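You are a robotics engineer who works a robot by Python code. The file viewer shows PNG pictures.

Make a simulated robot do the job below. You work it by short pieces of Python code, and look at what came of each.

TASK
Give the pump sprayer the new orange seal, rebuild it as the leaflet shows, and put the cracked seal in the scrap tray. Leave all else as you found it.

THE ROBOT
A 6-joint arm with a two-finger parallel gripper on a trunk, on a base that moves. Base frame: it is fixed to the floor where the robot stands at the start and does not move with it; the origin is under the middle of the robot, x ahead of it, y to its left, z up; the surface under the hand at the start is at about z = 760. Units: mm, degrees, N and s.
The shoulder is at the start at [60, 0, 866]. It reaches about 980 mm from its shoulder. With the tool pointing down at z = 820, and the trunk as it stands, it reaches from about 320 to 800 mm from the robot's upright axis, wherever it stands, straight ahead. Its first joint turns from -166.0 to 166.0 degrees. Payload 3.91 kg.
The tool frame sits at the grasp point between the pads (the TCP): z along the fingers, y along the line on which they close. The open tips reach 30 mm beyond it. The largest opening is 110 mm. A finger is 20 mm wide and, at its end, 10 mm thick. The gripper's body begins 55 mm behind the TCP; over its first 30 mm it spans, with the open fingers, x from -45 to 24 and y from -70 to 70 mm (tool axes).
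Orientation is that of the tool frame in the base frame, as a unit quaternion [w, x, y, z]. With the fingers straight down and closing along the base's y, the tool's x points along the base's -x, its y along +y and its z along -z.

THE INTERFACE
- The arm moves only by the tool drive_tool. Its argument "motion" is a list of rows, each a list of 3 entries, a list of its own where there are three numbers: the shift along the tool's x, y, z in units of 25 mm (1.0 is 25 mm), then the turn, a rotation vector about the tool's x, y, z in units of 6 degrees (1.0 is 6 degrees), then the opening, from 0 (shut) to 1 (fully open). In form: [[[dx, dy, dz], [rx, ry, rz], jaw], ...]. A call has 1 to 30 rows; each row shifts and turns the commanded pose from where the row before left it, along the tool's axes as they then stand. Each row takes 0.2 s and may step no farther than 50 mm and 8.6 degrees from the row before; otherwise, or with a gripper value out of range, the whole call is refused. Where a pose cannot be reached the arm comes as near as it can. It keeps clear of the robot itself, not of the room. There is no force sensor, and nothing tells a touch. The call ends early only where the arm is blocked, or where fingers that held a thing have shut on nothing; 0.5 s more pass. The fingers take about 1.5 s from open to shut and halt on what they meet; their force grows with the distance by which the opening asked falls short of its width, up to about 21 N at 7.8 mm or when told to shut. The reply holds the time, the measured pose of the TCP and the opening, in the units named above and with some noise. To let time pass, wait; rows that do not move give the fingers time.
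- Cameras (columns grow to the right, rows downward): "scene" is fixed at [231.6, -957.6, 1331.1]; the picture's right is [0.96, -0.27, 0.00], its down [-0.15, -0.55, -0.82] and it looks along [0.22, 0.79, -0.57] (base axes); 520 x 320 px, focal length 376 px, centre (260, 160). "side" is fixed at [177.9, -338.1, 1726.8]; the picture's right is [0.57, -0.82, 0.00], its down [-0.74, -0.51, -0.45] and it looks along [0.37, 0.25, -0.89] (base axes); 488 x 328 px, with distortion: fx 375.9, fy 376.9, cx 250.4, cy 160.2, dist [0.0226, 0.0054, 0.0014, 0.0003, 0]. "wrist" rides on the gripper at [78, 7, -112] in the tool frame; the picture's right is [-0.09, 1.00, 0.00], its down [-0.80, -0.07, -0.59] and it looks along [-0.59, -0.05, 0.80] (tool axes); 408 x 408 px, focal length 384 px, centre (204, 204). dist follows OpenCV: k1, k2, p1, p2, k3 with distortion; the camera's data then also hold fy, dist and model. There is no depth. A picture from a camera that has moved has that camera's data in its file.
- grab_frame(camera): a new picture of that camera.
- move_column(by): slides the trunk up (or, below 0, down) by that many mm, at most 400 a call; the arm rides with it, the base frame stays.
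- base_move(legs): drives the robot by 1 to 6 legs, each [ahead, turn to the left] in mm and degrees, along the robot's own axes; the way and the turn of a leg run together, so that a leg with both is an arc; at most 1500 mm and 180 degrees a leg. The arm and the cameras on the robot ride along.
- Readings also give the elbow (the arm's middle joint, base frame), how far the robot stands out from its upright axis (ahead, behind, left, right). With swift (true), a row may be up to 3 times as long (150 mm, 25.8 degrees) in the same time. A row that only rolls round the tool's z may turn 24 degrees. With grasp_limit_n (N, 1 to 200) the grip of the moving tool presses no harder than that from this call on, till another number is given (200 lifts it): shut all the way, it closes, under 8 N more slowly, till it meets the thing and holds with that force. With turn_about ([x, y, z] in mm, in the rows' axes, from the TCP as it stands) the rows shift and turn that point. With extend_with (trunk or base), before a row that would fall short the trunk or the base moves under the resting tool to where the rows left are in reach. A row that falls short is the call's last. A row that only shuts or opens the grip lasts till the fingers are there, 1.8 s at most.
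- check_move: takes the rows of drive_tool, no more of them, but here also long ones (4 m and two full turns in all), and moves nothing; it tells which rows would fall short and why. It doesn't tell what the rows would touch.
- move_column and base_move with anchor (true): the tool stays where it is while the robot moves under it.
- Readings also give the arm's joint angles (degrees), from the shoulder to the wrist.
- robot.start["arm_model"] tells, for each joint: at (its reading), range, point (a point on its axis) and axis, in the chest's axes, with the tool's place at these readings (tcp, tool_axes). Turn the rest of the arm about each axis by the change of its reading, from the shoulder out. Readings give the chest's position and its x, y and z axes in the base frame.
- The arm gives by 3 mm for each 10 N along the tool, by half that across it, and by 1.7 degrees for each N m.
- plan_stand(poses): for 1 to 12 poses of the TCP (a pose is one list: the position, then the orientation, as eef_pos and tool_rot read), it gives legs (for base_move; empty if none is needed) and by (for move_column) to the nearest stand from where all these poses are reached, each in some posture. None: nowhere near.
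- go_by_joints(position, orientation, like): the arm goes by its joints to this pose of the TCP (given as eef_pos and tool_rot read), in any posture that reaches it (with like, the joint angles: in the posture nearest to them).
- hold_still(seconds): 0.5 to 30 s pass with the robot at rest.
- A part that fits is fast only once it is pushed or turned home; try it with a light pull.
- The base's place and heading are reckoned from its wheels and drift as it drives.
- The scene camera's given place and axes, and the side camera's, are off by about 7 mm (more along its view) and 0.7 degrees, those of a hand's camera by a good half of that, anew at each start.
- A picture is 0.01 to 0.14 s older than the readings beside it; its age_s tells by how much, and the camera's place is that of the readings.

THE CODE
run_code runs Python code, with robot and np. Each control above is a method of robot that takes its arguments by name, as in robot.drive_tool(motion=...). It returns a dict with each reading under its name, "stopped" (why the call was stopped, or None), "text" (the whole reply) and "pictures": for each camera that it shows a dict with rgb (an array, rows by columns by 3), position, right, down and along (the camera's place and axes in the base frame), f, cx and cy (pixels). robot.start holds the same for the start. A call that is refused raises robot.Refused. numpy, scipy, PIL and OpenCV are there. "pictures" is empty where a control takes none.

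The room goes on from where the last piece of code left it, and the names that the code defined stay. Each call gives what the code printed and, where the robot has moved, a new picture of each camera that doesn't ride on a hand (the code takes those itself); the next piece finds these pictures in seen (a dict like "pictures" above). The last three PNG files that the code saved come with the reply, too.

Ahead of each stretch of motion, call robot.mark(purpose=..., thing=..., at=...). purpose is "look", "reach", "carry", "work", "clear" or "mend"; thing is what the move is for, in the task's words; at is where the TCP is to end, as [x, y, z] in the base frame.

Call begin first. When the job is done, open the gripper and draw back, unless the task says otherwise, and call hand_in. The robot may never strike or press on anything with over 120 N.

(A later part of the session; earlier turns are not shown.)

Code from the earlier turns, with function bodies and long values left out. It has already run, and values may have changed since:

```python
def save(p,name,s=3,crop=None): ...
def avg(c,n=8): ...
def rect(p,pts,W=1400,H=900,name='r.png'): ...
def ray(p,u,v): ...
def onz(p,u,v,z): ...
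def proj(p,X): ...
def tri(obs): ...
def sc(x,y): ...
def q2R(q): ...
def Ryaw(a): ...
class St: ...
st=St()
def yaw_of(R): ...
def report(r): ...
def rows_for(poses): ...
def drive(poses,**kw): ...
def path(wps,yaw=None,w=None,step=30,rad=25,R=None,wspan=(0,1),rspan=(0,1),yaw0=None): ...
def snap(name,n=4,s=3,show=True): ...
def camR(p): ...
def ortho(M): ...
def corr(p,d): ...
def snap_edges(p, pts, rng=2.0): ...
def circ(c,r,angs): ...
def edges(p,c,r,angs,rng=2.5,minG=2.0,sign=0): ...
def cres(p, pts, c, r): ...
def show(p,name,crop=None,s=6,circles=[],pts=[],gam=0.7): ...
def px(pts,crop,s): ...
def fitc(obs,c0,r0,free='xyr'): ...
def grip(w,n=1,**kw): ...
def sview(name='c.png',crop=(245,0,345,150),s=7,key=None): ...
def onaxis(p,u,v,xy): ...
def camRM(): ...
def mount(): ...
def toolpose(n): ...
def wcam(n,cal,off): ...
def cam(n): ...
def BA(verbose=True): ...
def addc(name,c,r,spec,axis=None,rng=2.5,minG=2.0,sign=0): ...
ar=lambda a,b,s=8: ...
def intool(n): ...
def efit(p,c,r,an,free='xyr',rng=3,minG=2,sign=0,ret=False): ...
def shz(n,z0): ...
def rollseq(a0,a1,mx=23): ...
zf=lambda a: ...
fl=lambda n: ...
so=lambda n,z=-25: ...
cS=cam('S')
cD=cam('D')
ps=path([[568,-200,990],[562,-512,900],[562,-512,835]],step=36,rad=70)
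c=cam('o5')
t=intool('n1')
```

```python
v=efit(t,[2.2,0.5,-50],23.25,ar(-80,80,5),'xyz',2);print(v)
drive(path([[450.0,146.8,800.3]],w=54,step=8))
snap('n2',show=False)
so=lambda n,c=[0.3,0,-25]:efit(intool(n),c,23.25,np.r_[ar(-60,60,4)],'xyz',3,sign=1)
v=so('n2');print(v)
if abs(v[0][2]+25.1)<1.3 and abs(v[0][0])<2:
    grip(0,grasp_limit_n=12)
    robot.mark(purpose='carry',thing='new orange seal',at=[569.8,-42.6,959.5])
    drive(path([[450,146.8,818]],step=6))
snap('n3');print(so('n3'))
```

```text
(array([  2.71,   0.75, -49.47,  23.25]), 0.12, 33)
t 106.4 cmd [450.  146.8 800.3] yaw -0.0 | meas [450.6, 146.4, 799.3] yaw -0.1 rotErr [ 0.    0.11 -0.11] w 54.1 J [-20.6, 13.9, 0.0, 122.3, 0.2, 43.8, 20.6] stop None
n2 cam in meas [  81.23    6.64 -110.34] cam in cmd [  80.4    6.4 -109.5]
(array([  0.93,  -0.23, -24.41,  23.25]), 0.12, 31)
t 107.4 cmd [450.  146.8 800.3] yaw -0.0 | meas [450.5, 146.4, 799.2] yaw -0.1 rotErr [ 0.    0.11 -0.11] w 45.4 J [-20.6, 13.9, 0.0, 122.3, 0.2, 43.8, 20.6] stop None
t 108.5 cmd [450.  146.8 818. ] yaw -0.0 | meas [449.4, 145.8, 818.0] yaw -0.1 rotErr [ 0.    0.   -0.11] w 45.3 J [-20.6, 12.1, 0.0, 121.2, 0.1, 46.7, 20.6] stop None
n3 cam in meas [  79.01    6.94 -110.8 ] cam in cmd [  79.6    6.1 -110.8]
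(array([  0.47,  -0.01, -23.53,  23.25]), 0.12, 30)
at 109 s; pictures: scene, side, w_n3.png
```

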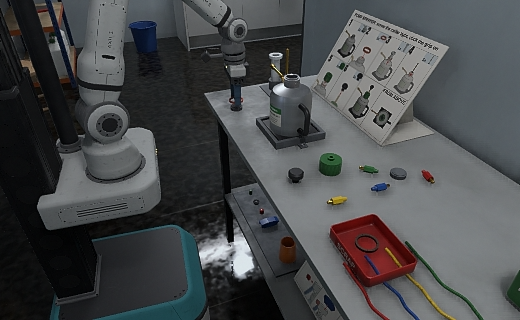

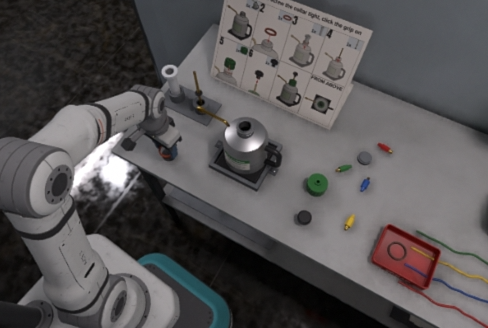

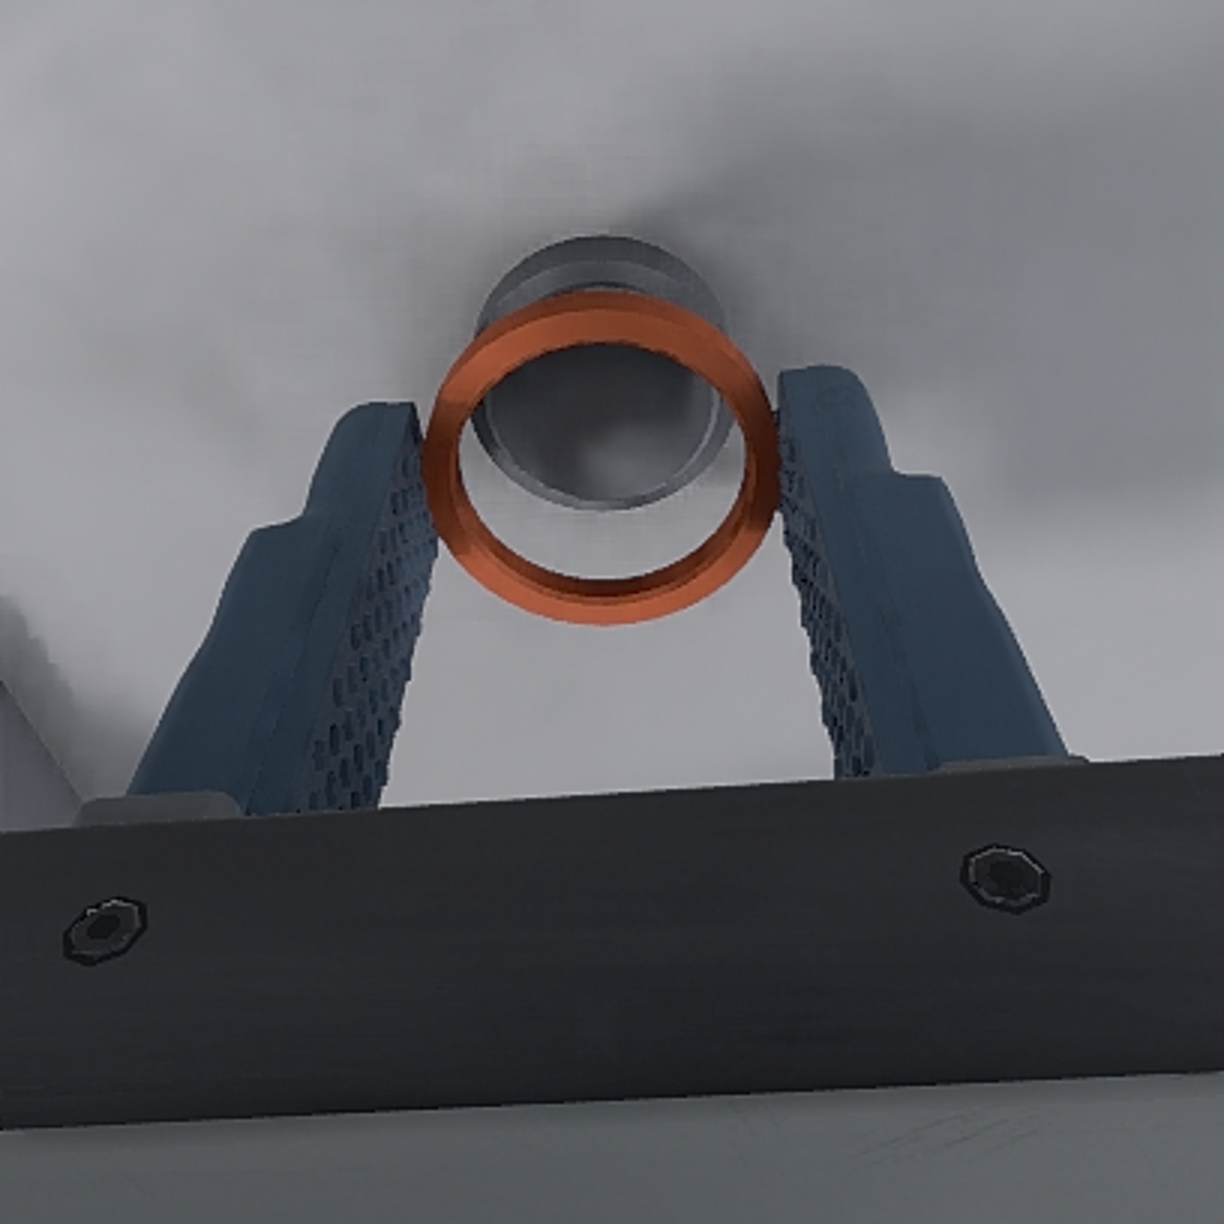

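```python
drive(path([[462,115,1000],[569.3,-42.7,1002],[569.3,-42.7,969]],step=32,rad=45))
snap('n4');print(so('n4'),shz('n4',-74))
print(efit(intool('o4'),[1.3,0,-24.5],23.25,ar(-55,55,4),'xy',2,sign=1),efit(intool('n4'),[1.3,0,-24.5],23.25,ar(-55,55,4),'xy',2,sign=1))
```

```text
t 112.0 cmd [569.3 -42.7 969. ] yaw -0.0 | meas [569.4, -41.6, 966.6] yaw -0.1 rotErr [ 0.    0.11 -0.11] w 45.3 J [4.7, 15.8, 0.0, 90.6, 0.1, 73.7, -4.6] stop None
n4 cam in meas [  79.44    6.24 -111.24] cam in cmd [  79.1    7.5 -109. ]
(array([  0.74,  -0.03, -23.81,  23.25]), 0.14, 31) (array([  0.94,  -0.51, -72.42,  51.87]), 0.15, 40)
(array([  2.21,  -0.16, -24.5 ,  23.25]), 0.14, 28) (array([  1.28,  -0.05, -24.5 ,  23.25]), 0.14, 28)
at 112 s; pictures: scene, side, w_n4.png
```

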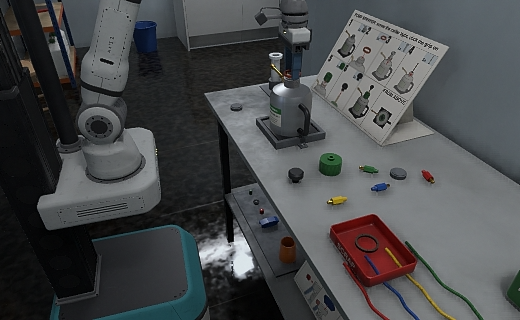

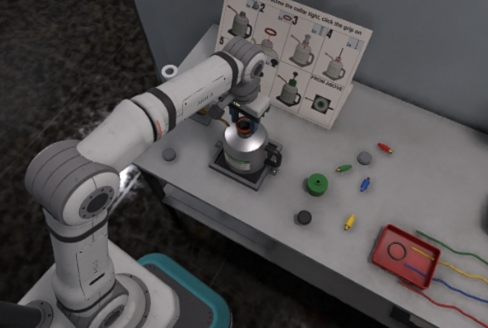

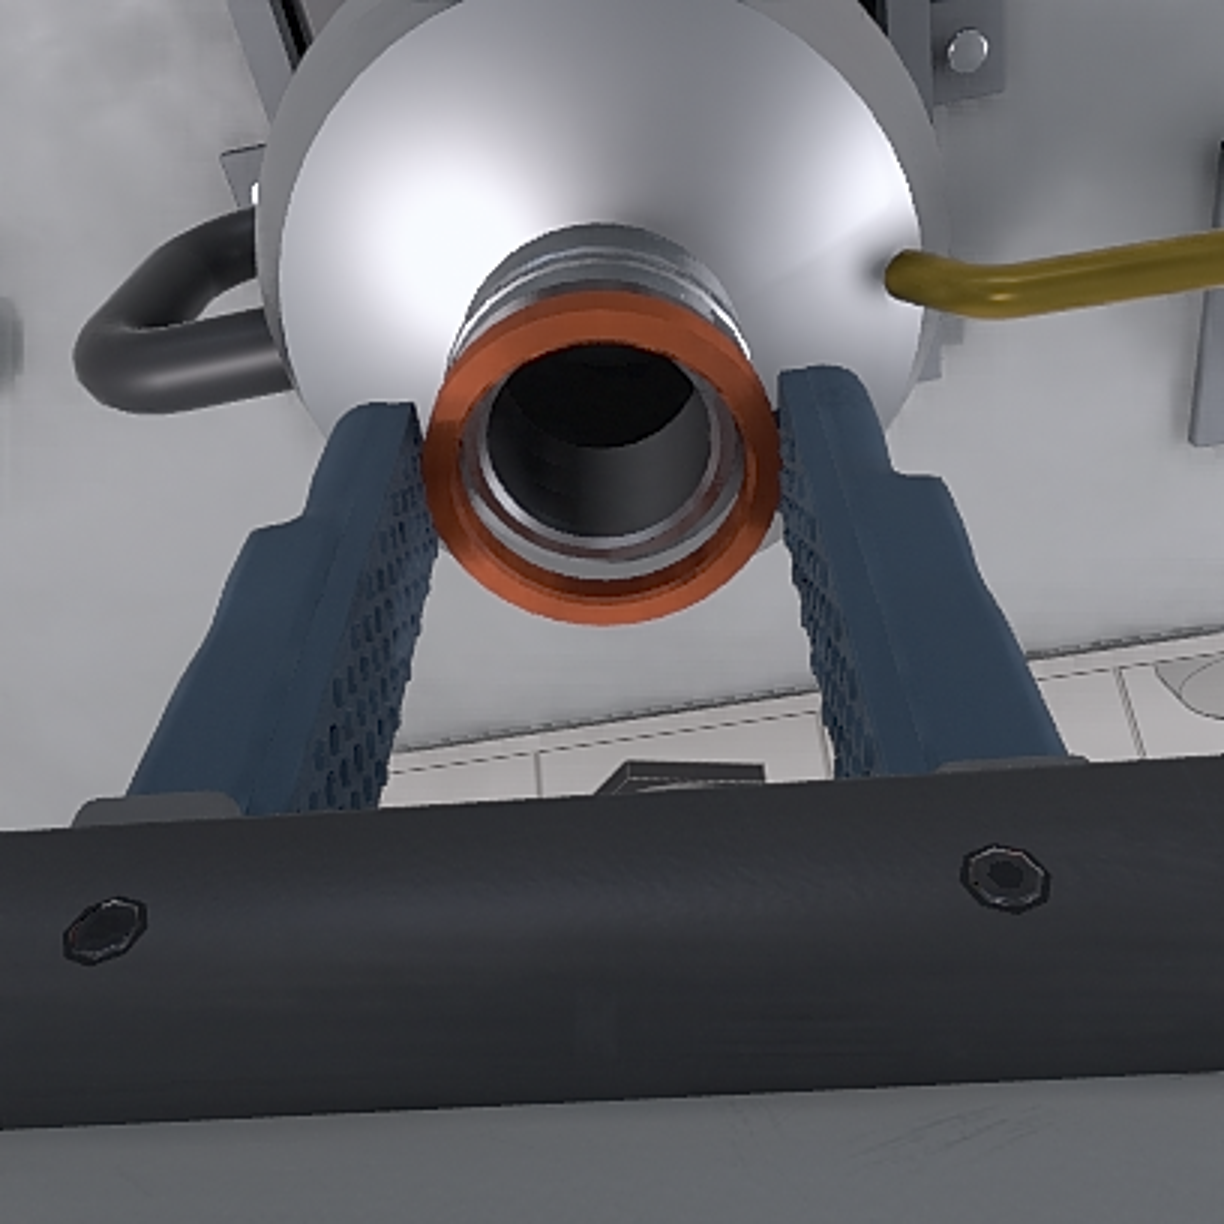

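```python
drive(path([[569.8,-43.1,959.4]],step=2.5))
snap('n5',show=False);a=so('n5');b=shz('n5',-64.5);print(a,b,a[0][:3]-b[0][:3])
if b[0][2]>-65.3:
    robot.mark(purpose='clear',thing='new orange seal',at=[569.8,-43.1,1000])
    drive([(st.p,st.R,w/110) for w in (50,58)])
snap('n6');a=so('n6');b=shz('n6',-64);print(a,b,a[0][:3]-b[0][:3])
a=so('o2',[1.6,0,-24.5]);b=shz('o2',-64);print('old',a[0][:3]-b[0][:3])
```

```text
t 113.3 cmd [569.8 -43.1 959.4] yaw -0.0 | meas [568.3, -42.5, 957.9] yaw -0.1 rotErr [ 0.11 -0.   -0.11] w 45.3 J [4.8, 16.1, 0.0, 91.5, 0.2, 72.5, -4.8] stop None
n5 cam in meas [  76.61    7.27 -111.59] cam in cmd [  78.1    7.8 -110.1]
(array([  1.28,  -0.04, -24.47,  23.25]), 0.17, 27) (array([  0.92,   0.24, -64.2 ,  51.87]), 0.14, 39) [ 0.36 -0.28 39.73]
t 114.3 cmd [569.8 -43.1 959.4] yaw -0.0 | meas [568.6, -42.5, 957.4] yaw -0.1 rotErr [ 0.    0.11 -0.11] w 57.8 J [4.8, 16.1, 0.0, 91.5, 0.1, 72.5, -4.8] stop None
n6 cam in meas [  76.84    7.25 -111.45] cam in cmd [  77.8    8.  -109.6]
(array([  1.35,  -0.15, -24.24,  23.25]), 0.12, 27) (array([  0.69,   0.2 , -63.79,  51.87]), 0.13, 39) [ 0.66 -0.36 39.55]
old [ 0.2  -0.16 39.93]
at 114 s; pictures: scene, side, w_n6.png
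```

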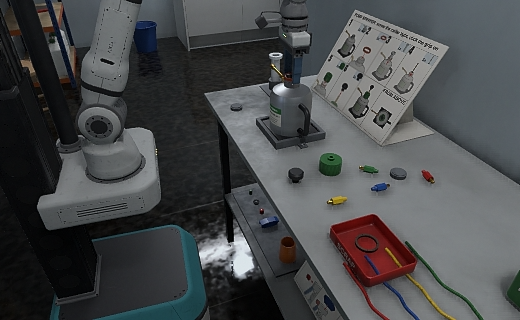

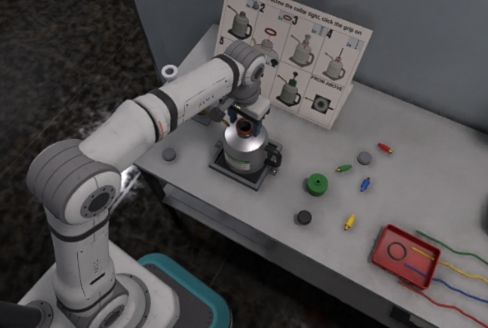

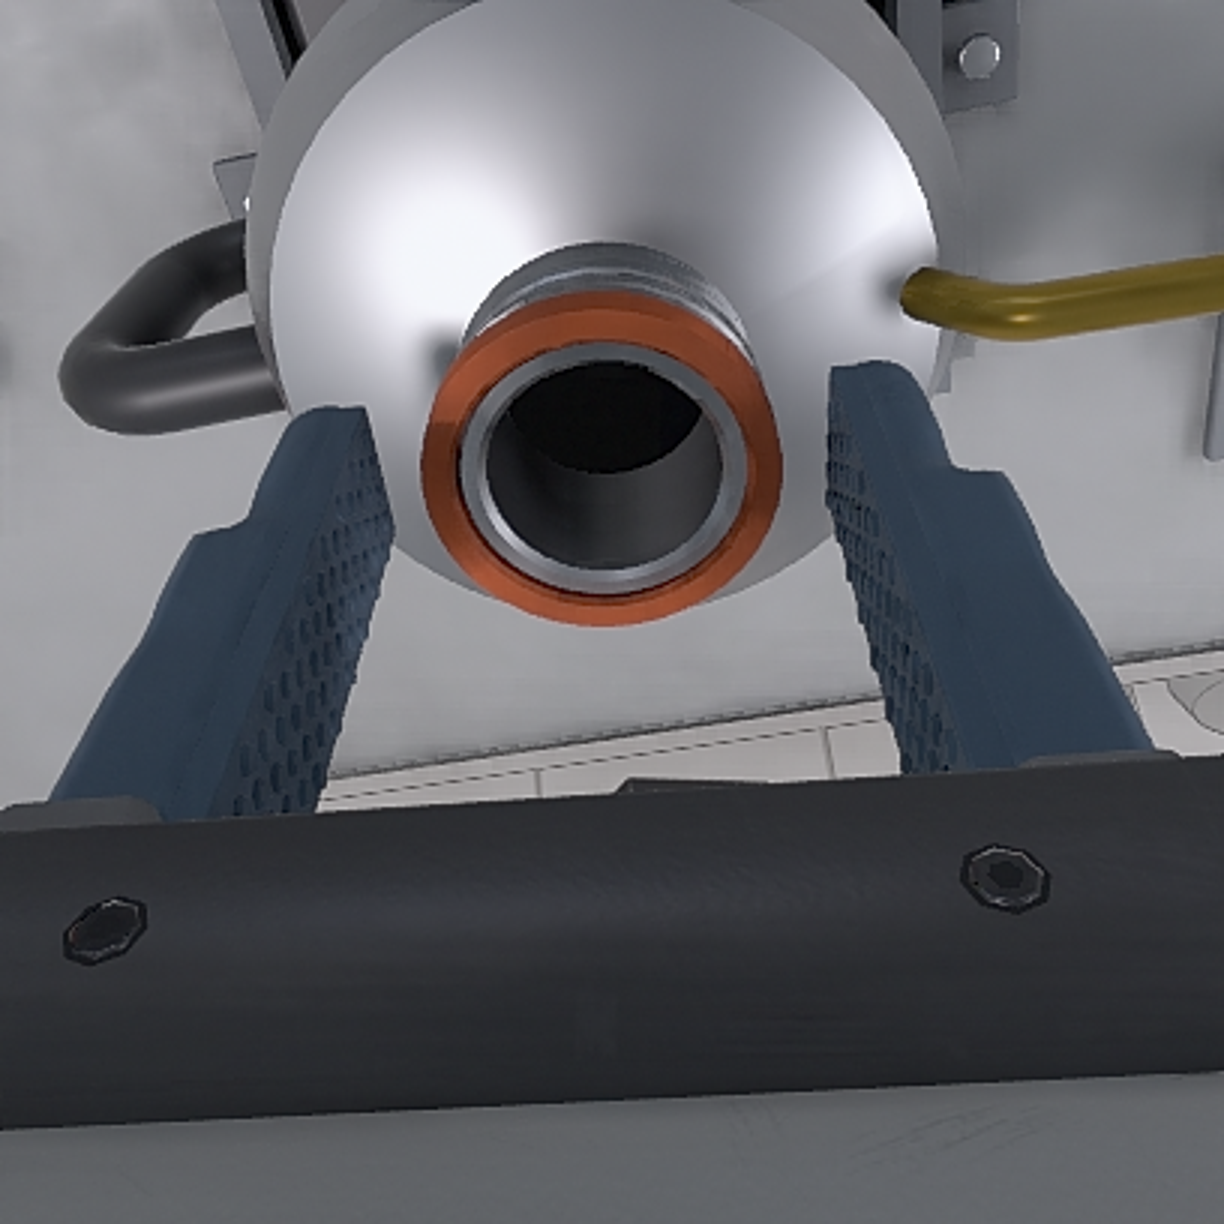

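```python
def fl(n,c=[0.3,0,-22]):
    t=intool(n)
    # search along x for the best start, then fit the flange's top edge
    best=None
    for dx in (-2,-1,0,1,2):
        try:
            v=efit(t,np.array(c)+[dx,0,0],22.8,np.r_[ar(-50,50,5),ar(115,245,5)],'xyz',2,1.0)
            sc=v[2]-60*max(0,v[1]-0.2)
            if abs(v[0][2]-c[2])<3 and (best is None or sc>best[0]): best=(sc,v)
        except Exception as e: pass
    return best[1]
print('left at',fl('b6'))
robot.mark(purpose='reach',thing='pump barrel',at=[618.4,254.5,912.5])
drive(path([[569.8,-43.1,1012],[590,190,1012],[618.4,254.5,985],[618.4,254.5,912.5]],w=60,step=32,rad=30))
snap('b7');print(fl('b7'))
```

```text
left at (array([  2.09,   0.31, -22.82,  22.8 ]), 0.15, 45)
t 118.2 cmd [618.4 254.5 912.5] yaw -0.0 | meas [618.4, 255.0, 912.4] yaw -0.1 rotErr [ 0.    0.11 -0.11] w 57.8 J [-24.5, 32.5, 0.0, 73.5, 0.2, 74.0, 24.6] stop None
b7 cam in meas [  78.44    6.64 -110.94] cam in cmd [  78.2    7.3 -111. ]
(array([  2.33,   0.23, -22.92,  22.8 ]), 0.15, 47)
at 118 s; pictures: scene, side, w_b7.png
```

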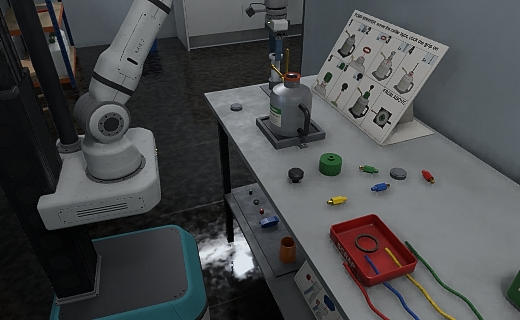

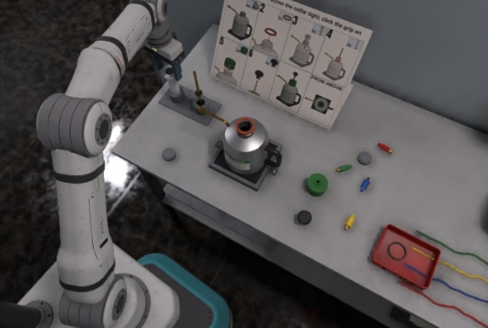

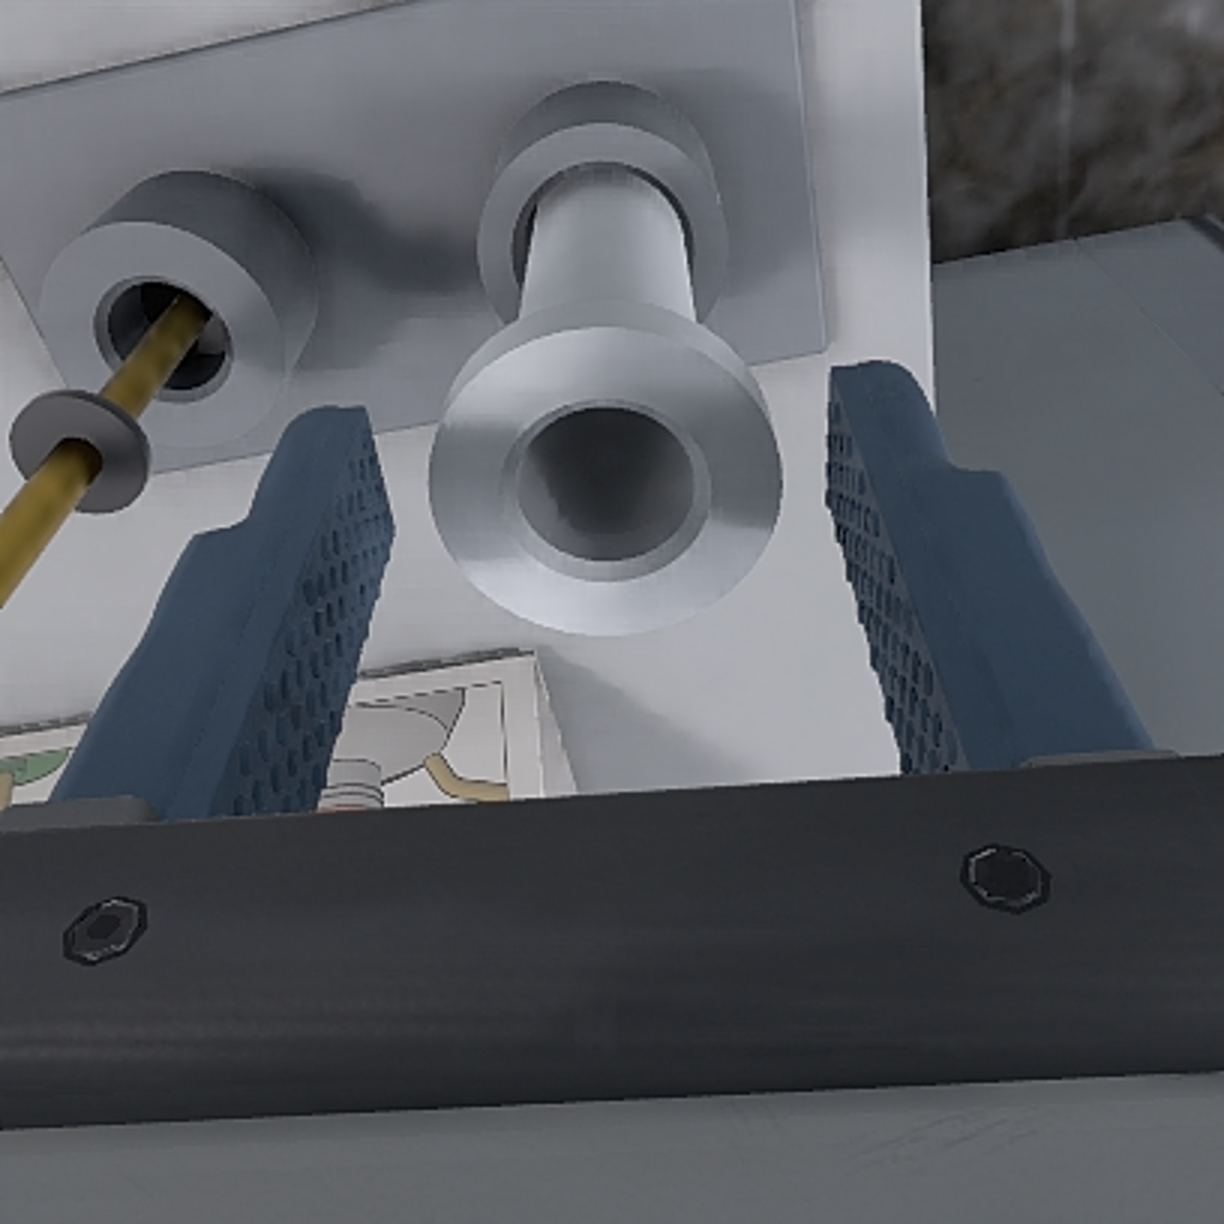

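```python
p=np.array([620.2,254.7,911.8])
drive([(p,st.R,52/110),(p,st.R,0)],grasp_limit_n=200)
snap('b8',show=False);print(fl('b8'))
robot.mark(purpose='carry',thing='pump barrel',at=[569.7,-42.7,966])
drive(path([[620.2,254.7,955]],step=12)+[])
drive(path([[620.2,254.7,1010],[596,205,1110],[569.7,-42.7,1112],[569.7,-42.7,1094]],step=32,rad=40))
snap('b9');t=intool('b9');print(fl('b9'))
be=lambda n:efit(intool(n),[1,0.3,-141],14.9,ar(110,250,6),'xy',3)
shz2=lambda n,z:efit(intool(n),[0,0,z],51.87,np.r_[ar(45,85,3),ar(105,125,3),ar(235,315,3)],'xyz',4)
print('foot',be('b9'),'tank',shz2('b9',-198.5),'| at removal',be('b3'),shz2('b3',-207))
show(t,'c2.png',(160,0,250,130),9);sview(crop=(265,0,325,100),s=11);
```

```text
t 119.6 cmd [620.2 254.7 911.8] yaw -0.0 | meas [619.7, 254.1, 910.9] yaw -0.1 rotErr [ 0.23  0.11 -0.11] w 44.3 J [-24.4, 32.9, 0.0, 72.9, 0.2, 74.3, 24.5] stop None
b8 cam in meas [  78.14    8.19 -111.21] cam in cmd [  78.4    7.3 -110.5]
(array([  0.19,  -0.06, -22.36,  22.8 ]), 0.16, 42)
t 121.0 cmd [620.2 254.7 955. ] yaw -0.0 | meas [620.0, 255.4, 953.8] yaw -0.1 rotErr [ 0.23 -0.   -0.11] w 44.3 J [-24.4, 32.0, 0.0, 67.7, 0.2, 80.4, 24.5] stop None
t 124.7 cmd [ 569.7  -42.7 1094. ] yaw -0.0 | meas [568.7, -42.6, 1093.2] yaw -0.1 rotErr [ 0.23 -0.   -0.11] w 44.3 J [4.8, 15.6, 0.0, 71.4, 0.1, 93.2, -4.7] stop None
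b9 cam in meas [  78.41    6.99 -111.37] cam in cmd [  79.4    6.8 -110.6]
(array([  0.21,  -0.01, -22.38,  22.8 ]), 0.15, 39)
foot (array([  -0.26,    0.48, -141.  ,   14.9 ]), 0.13, 23) tank (array([   0.81,    0.25, -197.83,   51.87]), 0.16, 43) | at removal (array([   1.26,    0.47, -141.  ,   14.9 ]), 0.15, 22) (array([   0.77,    1.08, -207.39,   51.87]), 0.15, 40)
at 125 s; pictures: scene, side, w_b9.png, c2.png, c.png
```

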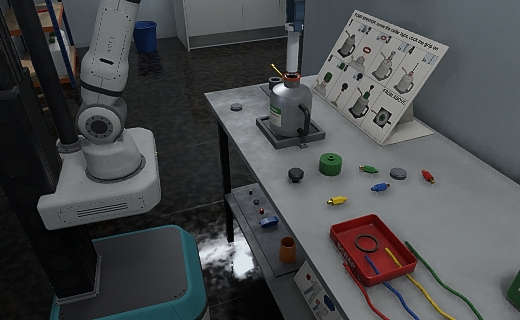

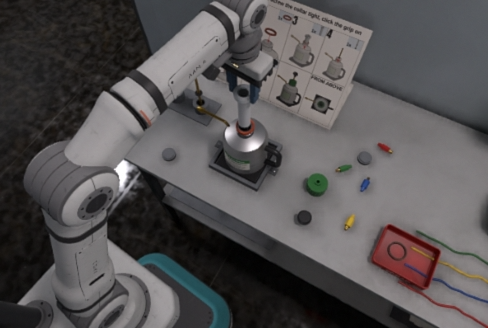

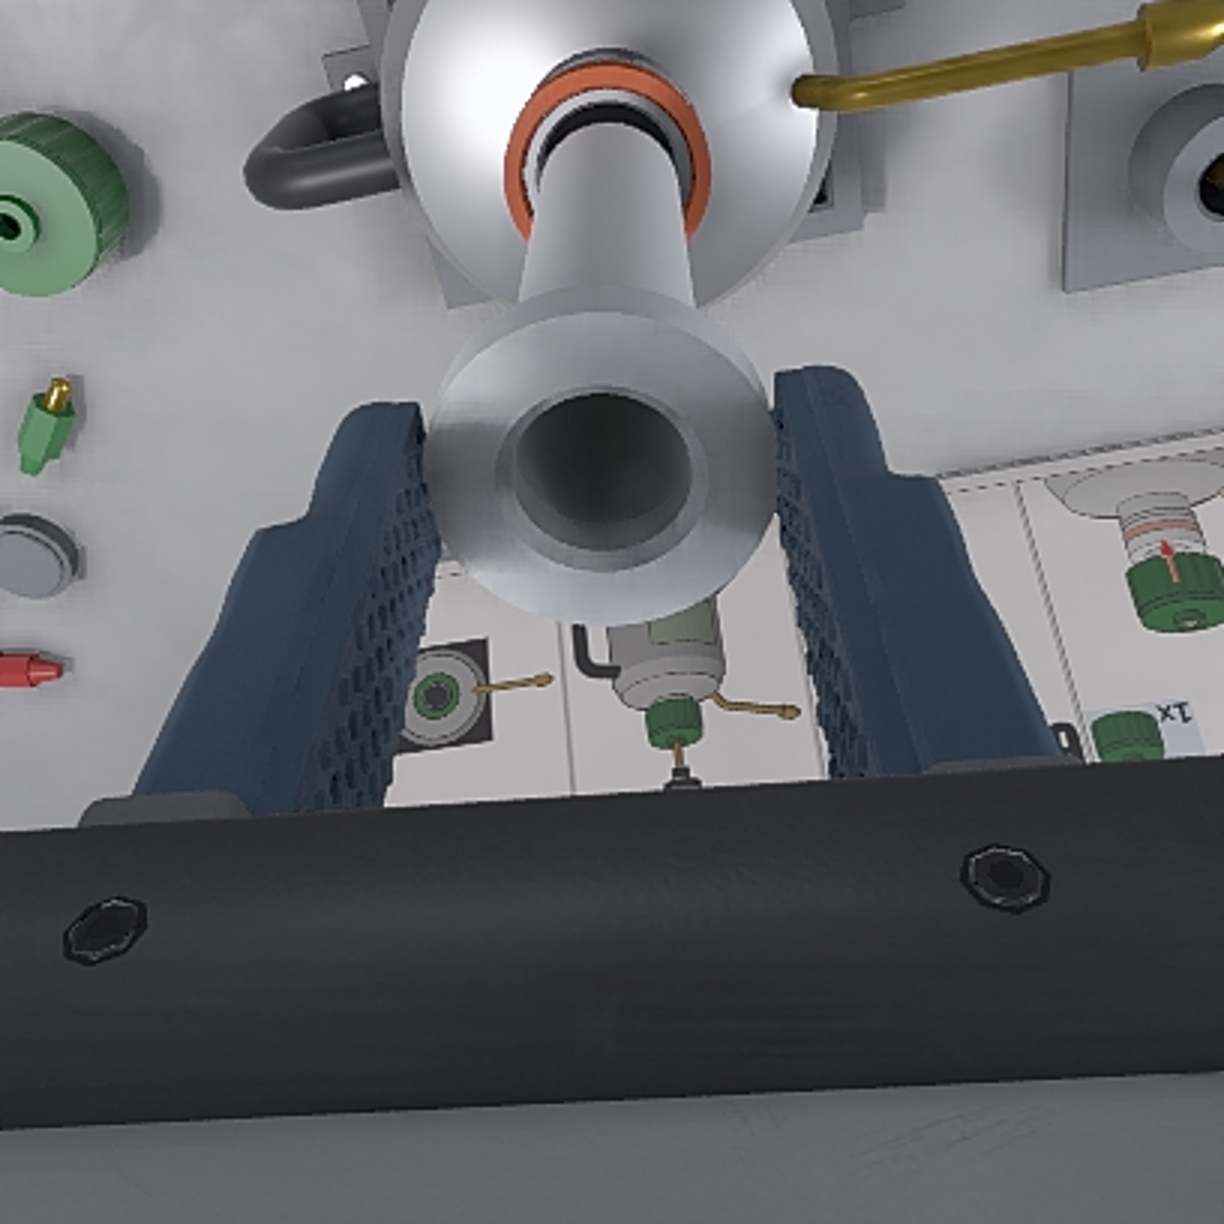

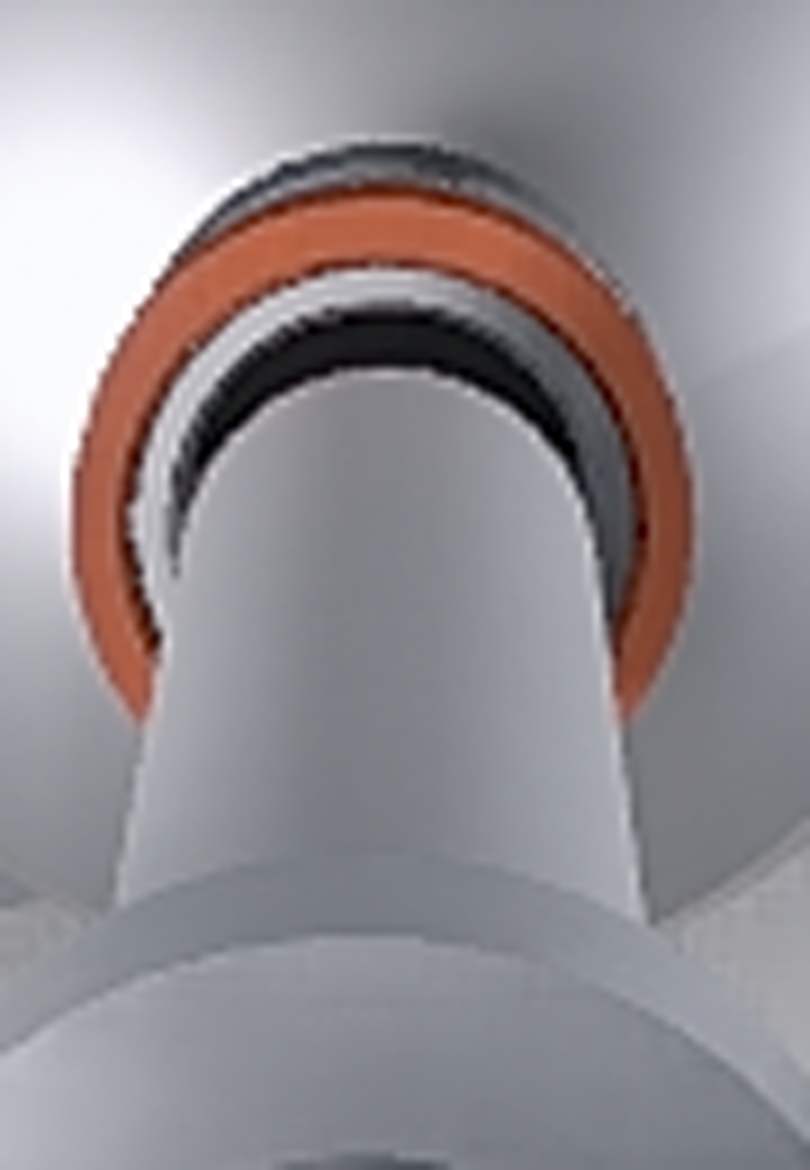

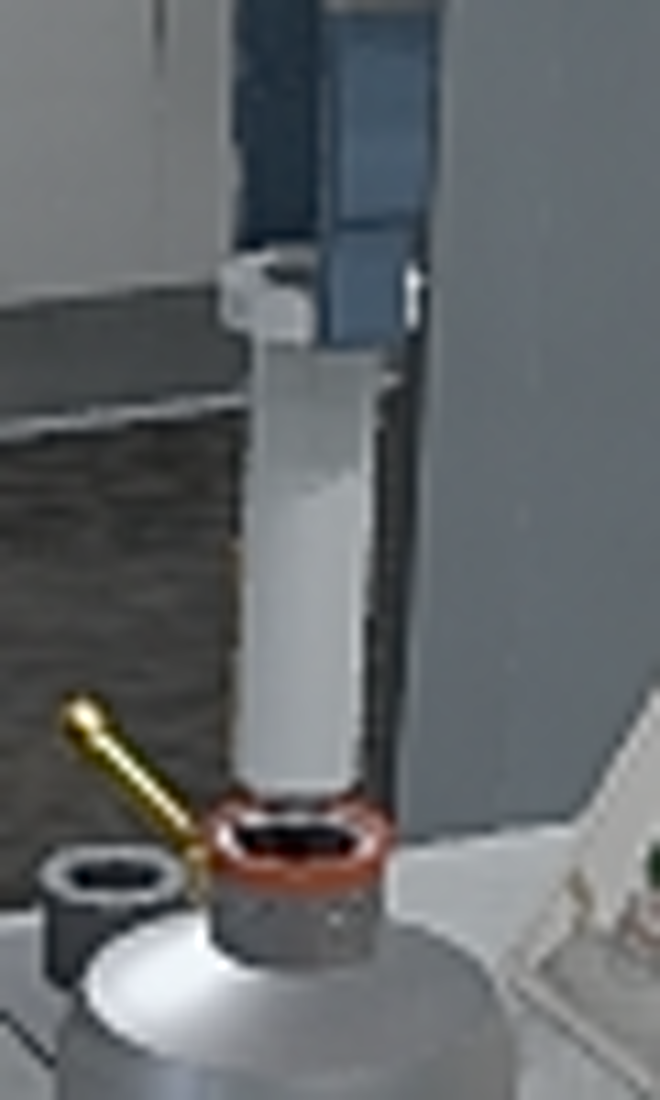

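```python
drive(path([[570.8,-42.8,1086],[570.7,-42.8,1058]],step=6,rad=3))
snap('b10',show=False);a=fl('b10');b=shz2('b10',-162.5);print(a,b)
if abs(st.last['eef_pos'][2]-1058)<2.5 and abs(a[0][2]+22.3)<1.2:
    drive(path([[569.6,-42.8,978]],step=13))
    drive(path([[569.5,-42.8,964.8]],step=4))
snap('b11');a=fl('b11');b=shz('b11',-71);print(a,b,a[0][:3]-b[0][:3]);print('before',fl('b1')[0][:3]-shz('b1',-72)[0][:3],fl('b2')[0][:3]-shz('b2',-72)[0][:3])
sview(crop=(265,30,325,110),s=12);
```

```text
t 126.7 cmd [ 570.7  -42.8 1058. ] yaw -0.0 | meas [570.3, -41.4, 1058.3] yaw -0.1 rotErr [ 0.23 -0.   -0.11] w 44.3 J [4.8, 15.2, 0.0, 77.3, 0.1, 87.6, -4.7] stop None
b10 cam in meas [  77.11    6.69 -110.27] cam in cmd [  77.5    7.8 -110.6]
(array([  0.2 ,  -0.05, -22.32,  22.8 ]), 0.16, 36) (array([  -0.28,   -0.  , -160.49,   51.87]), 0.29, 25)
t 128.8 cmd [569.6 -42.8 978. ] yaw -0.0 | meas [567.8, -42.4, 978.4] yaw -0.1 rotErr [ 0.23 -0.   -0.11] w 44.3 J [4.8, 15.5, 0.0, 89.2, 0.1, 75.3, -4.7] stop None
t 130.0 cmd [569.5 -42.8 964.8] yaw -0.0 | meas [568.0, -42.2, 967.0] yaw -0.1 rotErr [-0.11  0.   -0.11] w 44.3 J [4.8, 15.8, 0.0, 90.7, 0.0, 73.5, -4.7] stop None
b11 cam in meas [  78.41    7.12 -110.61] cam in cmd [  79.9    8.1 -112.8]
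(array([  0.18,  -0.05, -22.27,  22.8 ]), 0.14, 43) (array([  1.03,   0.47, -71.86,  51.87]), 0.14, 41) [-0.86 -0.52 49.59]
before [ 0.61  0.48 49.35] [ 0.7   0.12 49.26]
at 130 s; pictures: scene, side, w_b11.png, c.png
```

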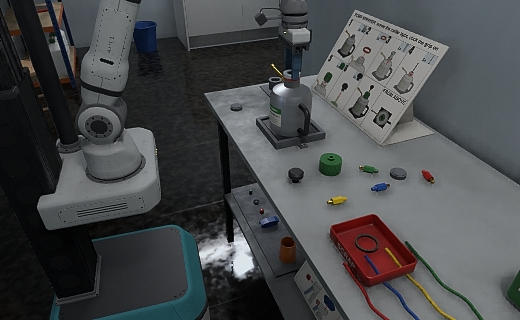

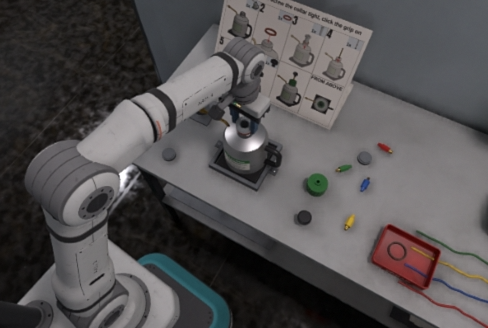

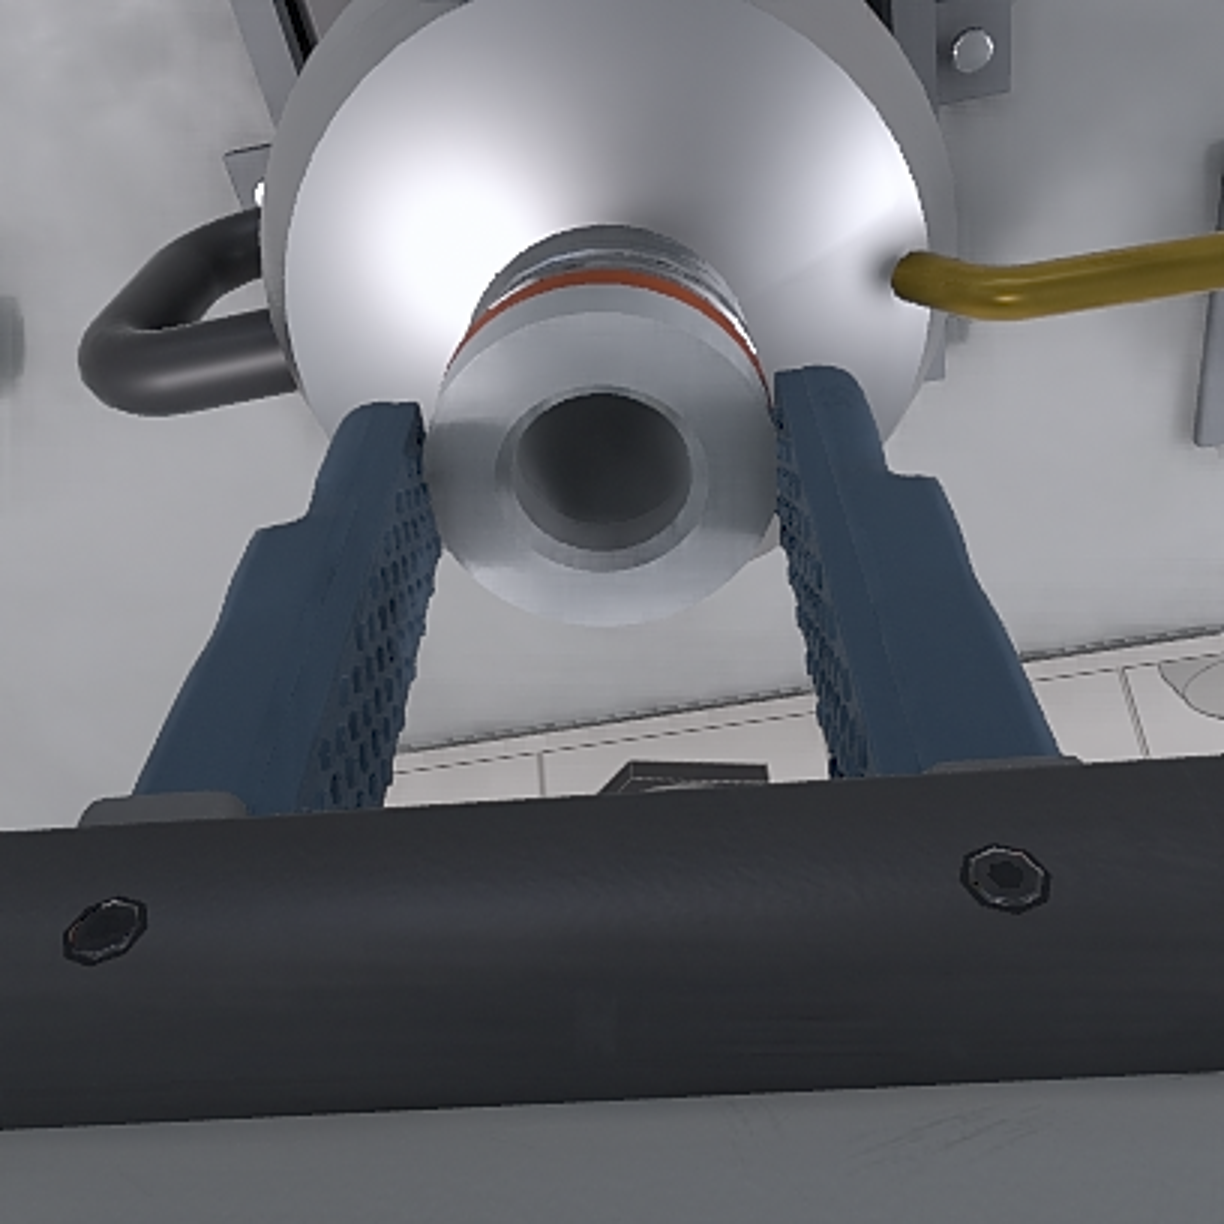

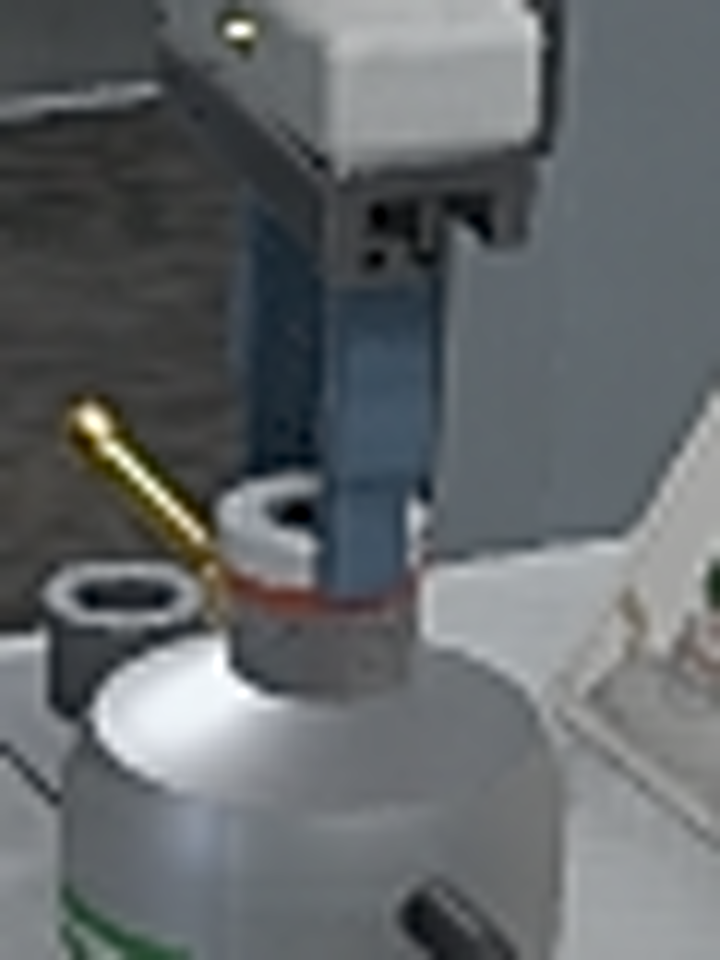

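```python
p=np.array([570.6,-42.3,966.6])
robot.mark(purpose='clear',thing='pump barrel',at=[570.6,-42.3,1005])
drive([(p,st.R,0),(p,st.R,0),(p,st.R,50/110),(p,st.R,58/110)])
snap('b12',show=False);a=fl('b12');b=shz('b12',-71);print(a,b,a[0][:3]-b[0][:3])
robot.mark(purpose='reach',thing='pump rod',at=[628.6,164.4,933.5])
drive(path([[570.6,-42.3,1008],[628.6,164.4,1005],[628.6,164.4,933.5]],w=30,step=28,rad=28,wspan=(0.3,0.7)))
snap('r9')
def rodm(n):
    t=intool(n);return 'disc',efit(t,[0,0,-87],11.15,ar(60,300,6),'xy',2)
t=intool('r9');print(efit(t,[0,0,-133.5],24,ar(60,300,6),'xyz',3),rodm('r9'),rodm('r5'))
```

```text
t 131.3 cmd [570.6 -42.3 966.6] yaw -0.0 | meas [569.5, -42.3, 966.1] yaw -0.1 rotErr [ 0.    0.23 -0.11] w 57.6 J [4.8, 16.0, 0.0, 90.5, 0.0, 73.7, -4.7] stop None
b12 cam in meas [  79.46    6.64 -110.78] cam in cmd [  80.1    6.8 -110.6]
(array([  0.55,  -0.42, -21.72,  22.8 ]), 0.16, 41) (array([  0.74,   0.46, -71.45,  51.87]), 0.16, 39) [-0.2  -0.87 49.73]
t 134.6 cmd [628.6 164.4 933.5] yaw -0.0 | meas [627.4, 163.0, 933.3] yaw -0.2 rotErr [ 0.    0.23 -0.23] w 29.5 J [-16.1, 28.5, 0.0, 76.5, 0.1, 75.1, 16.3] stop None
r9 cam in meas [  79.38    6.98 -111.78] cam in cmd [  80.1    5.9 -111.9]
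(array([   1.38,    0.91, -135.04,   24.  ]), 0.14, 38) ('disc', (array([  0.36,   1.03, -87.  ,  11.15]), 0.22, 25)) ('disc', (array([ -0.25,   0.11, -87.  ,  11.15]), 0.17, 31))
at 135 s; pictures: scene, side, w_r9.png
```

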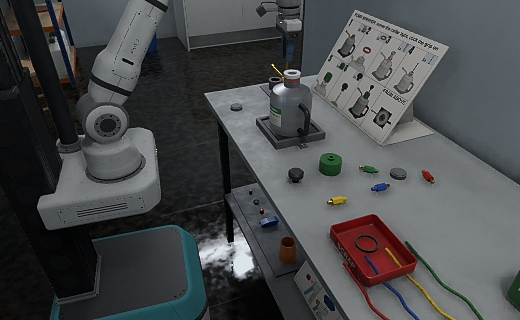

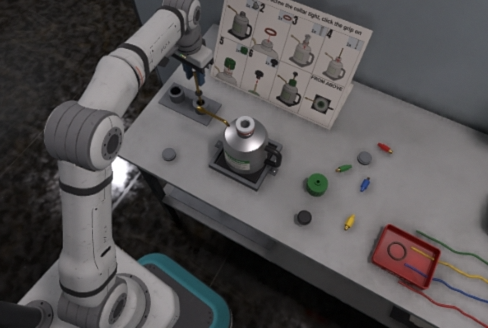

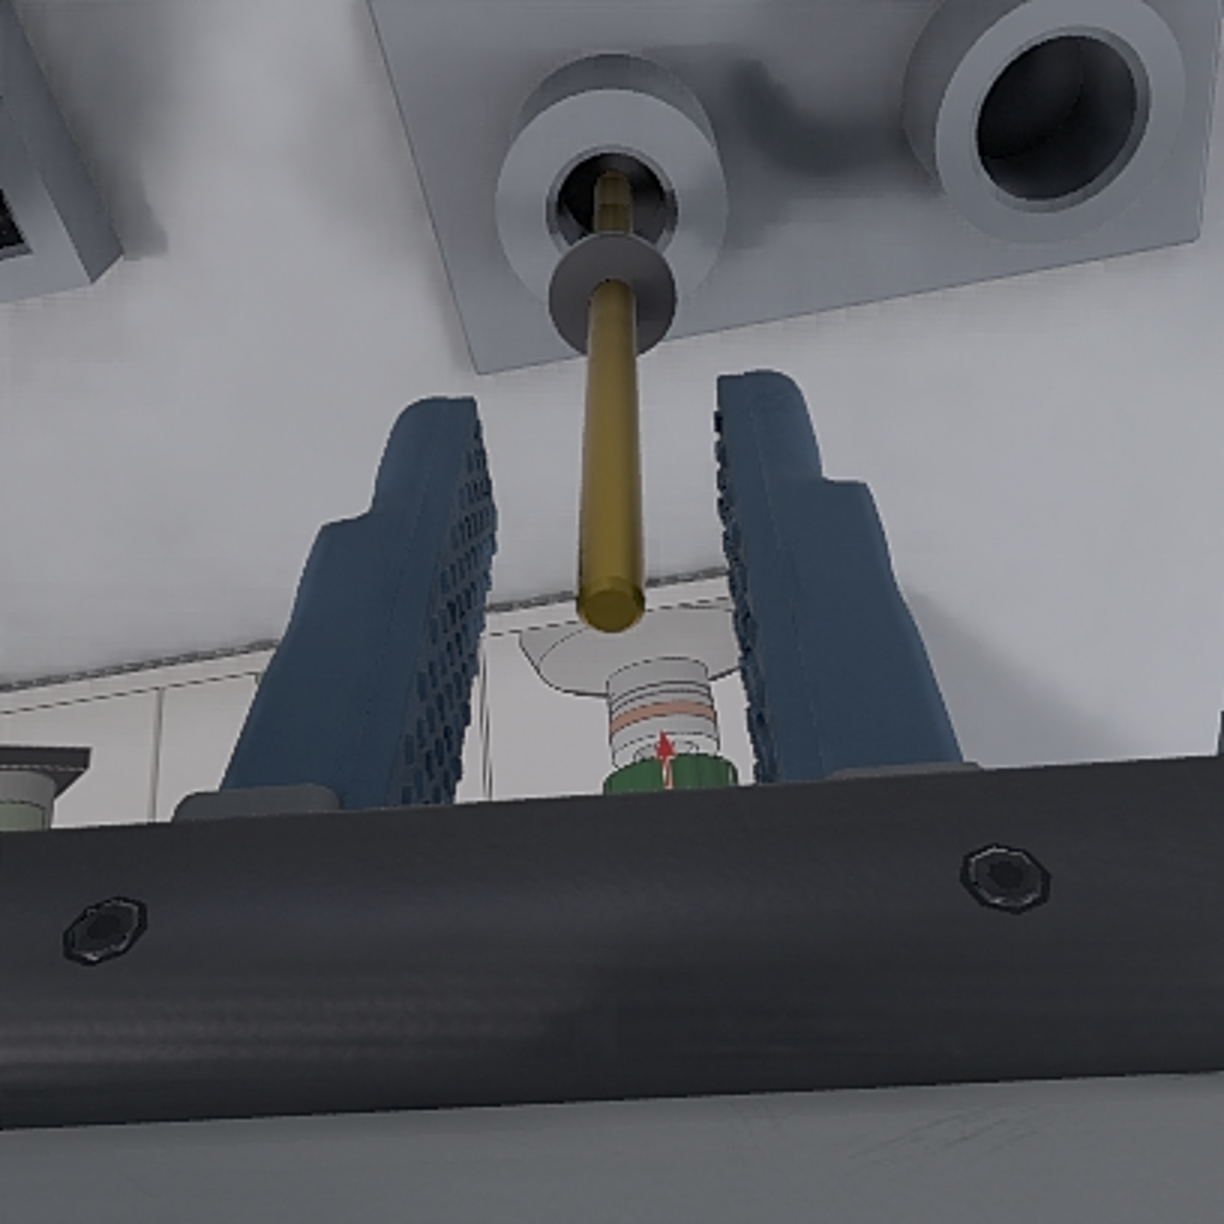

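```python
p=np.array([629.3,165.3,933.5])
drive([(p,st.R,20/110),(p,st.R,0)])
robot.mark(purpose='carry',thing='pump rod',at=[570,-42.8,993])
up=[(np.r_[p[:2],z],st.R,0) for z in (937,945,957,973,993)]
p_save=st.p.copy();st.p=up[-1][0];rest=path([[629.3,165.3,1060],[618,130,1140],[570,-42.8,1142],[570,-42.8,1124]],step=32,rad=40);st.p=p_save
drive(up+rest[1:])
snap('r10');t=intool('r10')
def rodm(n,zf):
    t=intool(n)
    print(n,'disc',efit(t,[0,0,-88],11.15,ar(60,300,6),'xy',2),'piston',efit(t,[0,0,-154],11.2,np.r_[ar(40,90,5),ar(270,320,5)],'xy',2),'flange',efit(t,[0,0,zf],22.8,ar(125,235,5),'xy',1.5,sign=-1),'cham',efit(t,[0,0,zf],13.6,ar(100,260,6),'xy',1.2))
rodm('r10',945-1123.3);rodm('r5',945-1134.2);print(shz2('r10',-228.5),shz2('r5',-239))
show(t,'c2.png',(160,0,250,130),9);sview(crop=(265,0,325,100),s=11);
```

```text
t 135.5 cmd [629.3 165.3 933.5] yaw -0.0 | meas [629.3, 164.6, 933.6] yaw -0.2 rotErr [ 0.    0.23 -0.23] w 6.9 J [-16.1, 28.7, 0.0, 76.2, 0.1, 75.2, 16.4] stop None
t 139.6 cmd [ 570.   -42.8 1124. ] yaw -0.0 | meas [569.0, -42.3, 1124.1] yaw -0.2 rotErr [ 0.    0.23 -0.23] w 6.9 J [4.7, 16.8, 0.0, 64.9, 0.0, 98.5, -4.5] stop None
r10 cam in meas [  78.77    7.59 -109.69] cam in cmd [  79.3    8.4 -110.1]
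r10 disc (array([  0.77,   0.08, -88.  ,  11.15]), 0.2, 31) piston (array([   0.7 ,    0.19, -154.  ,   11.2 ]), 0.1, 21) flange (array([  -0.26,   -0.4 , -178.3 ,   22.8 ]), 0.25, 18) cham (array([  -0.27,   -0.74, -178.3 ,   13.6 ]), 0.15, 27)
r5 disc (array([  0.05,   0.09, -88.  ,  11.15]), 0.18, 32) piston (array([  -0.37,    0.22, -154.  ,   11.2 ]), 0.13, 21) flange (array([  -0.18,   -0.38, -189.2 ,   22.8 ]), 0.16, 14) cham (array([  -0.23,   -0.28, -189.2 ,   13.6 ]), 0.13, 24)
(array([  -0.26,    0.15, -227.94,   51.87]), 0.14, 41) (array([  -3.39,    1.08, -226.86,   51.87]), 0.2, 21)
at 140 s; pictures: scene, side, w_r10.png, c2.png, c.png
```

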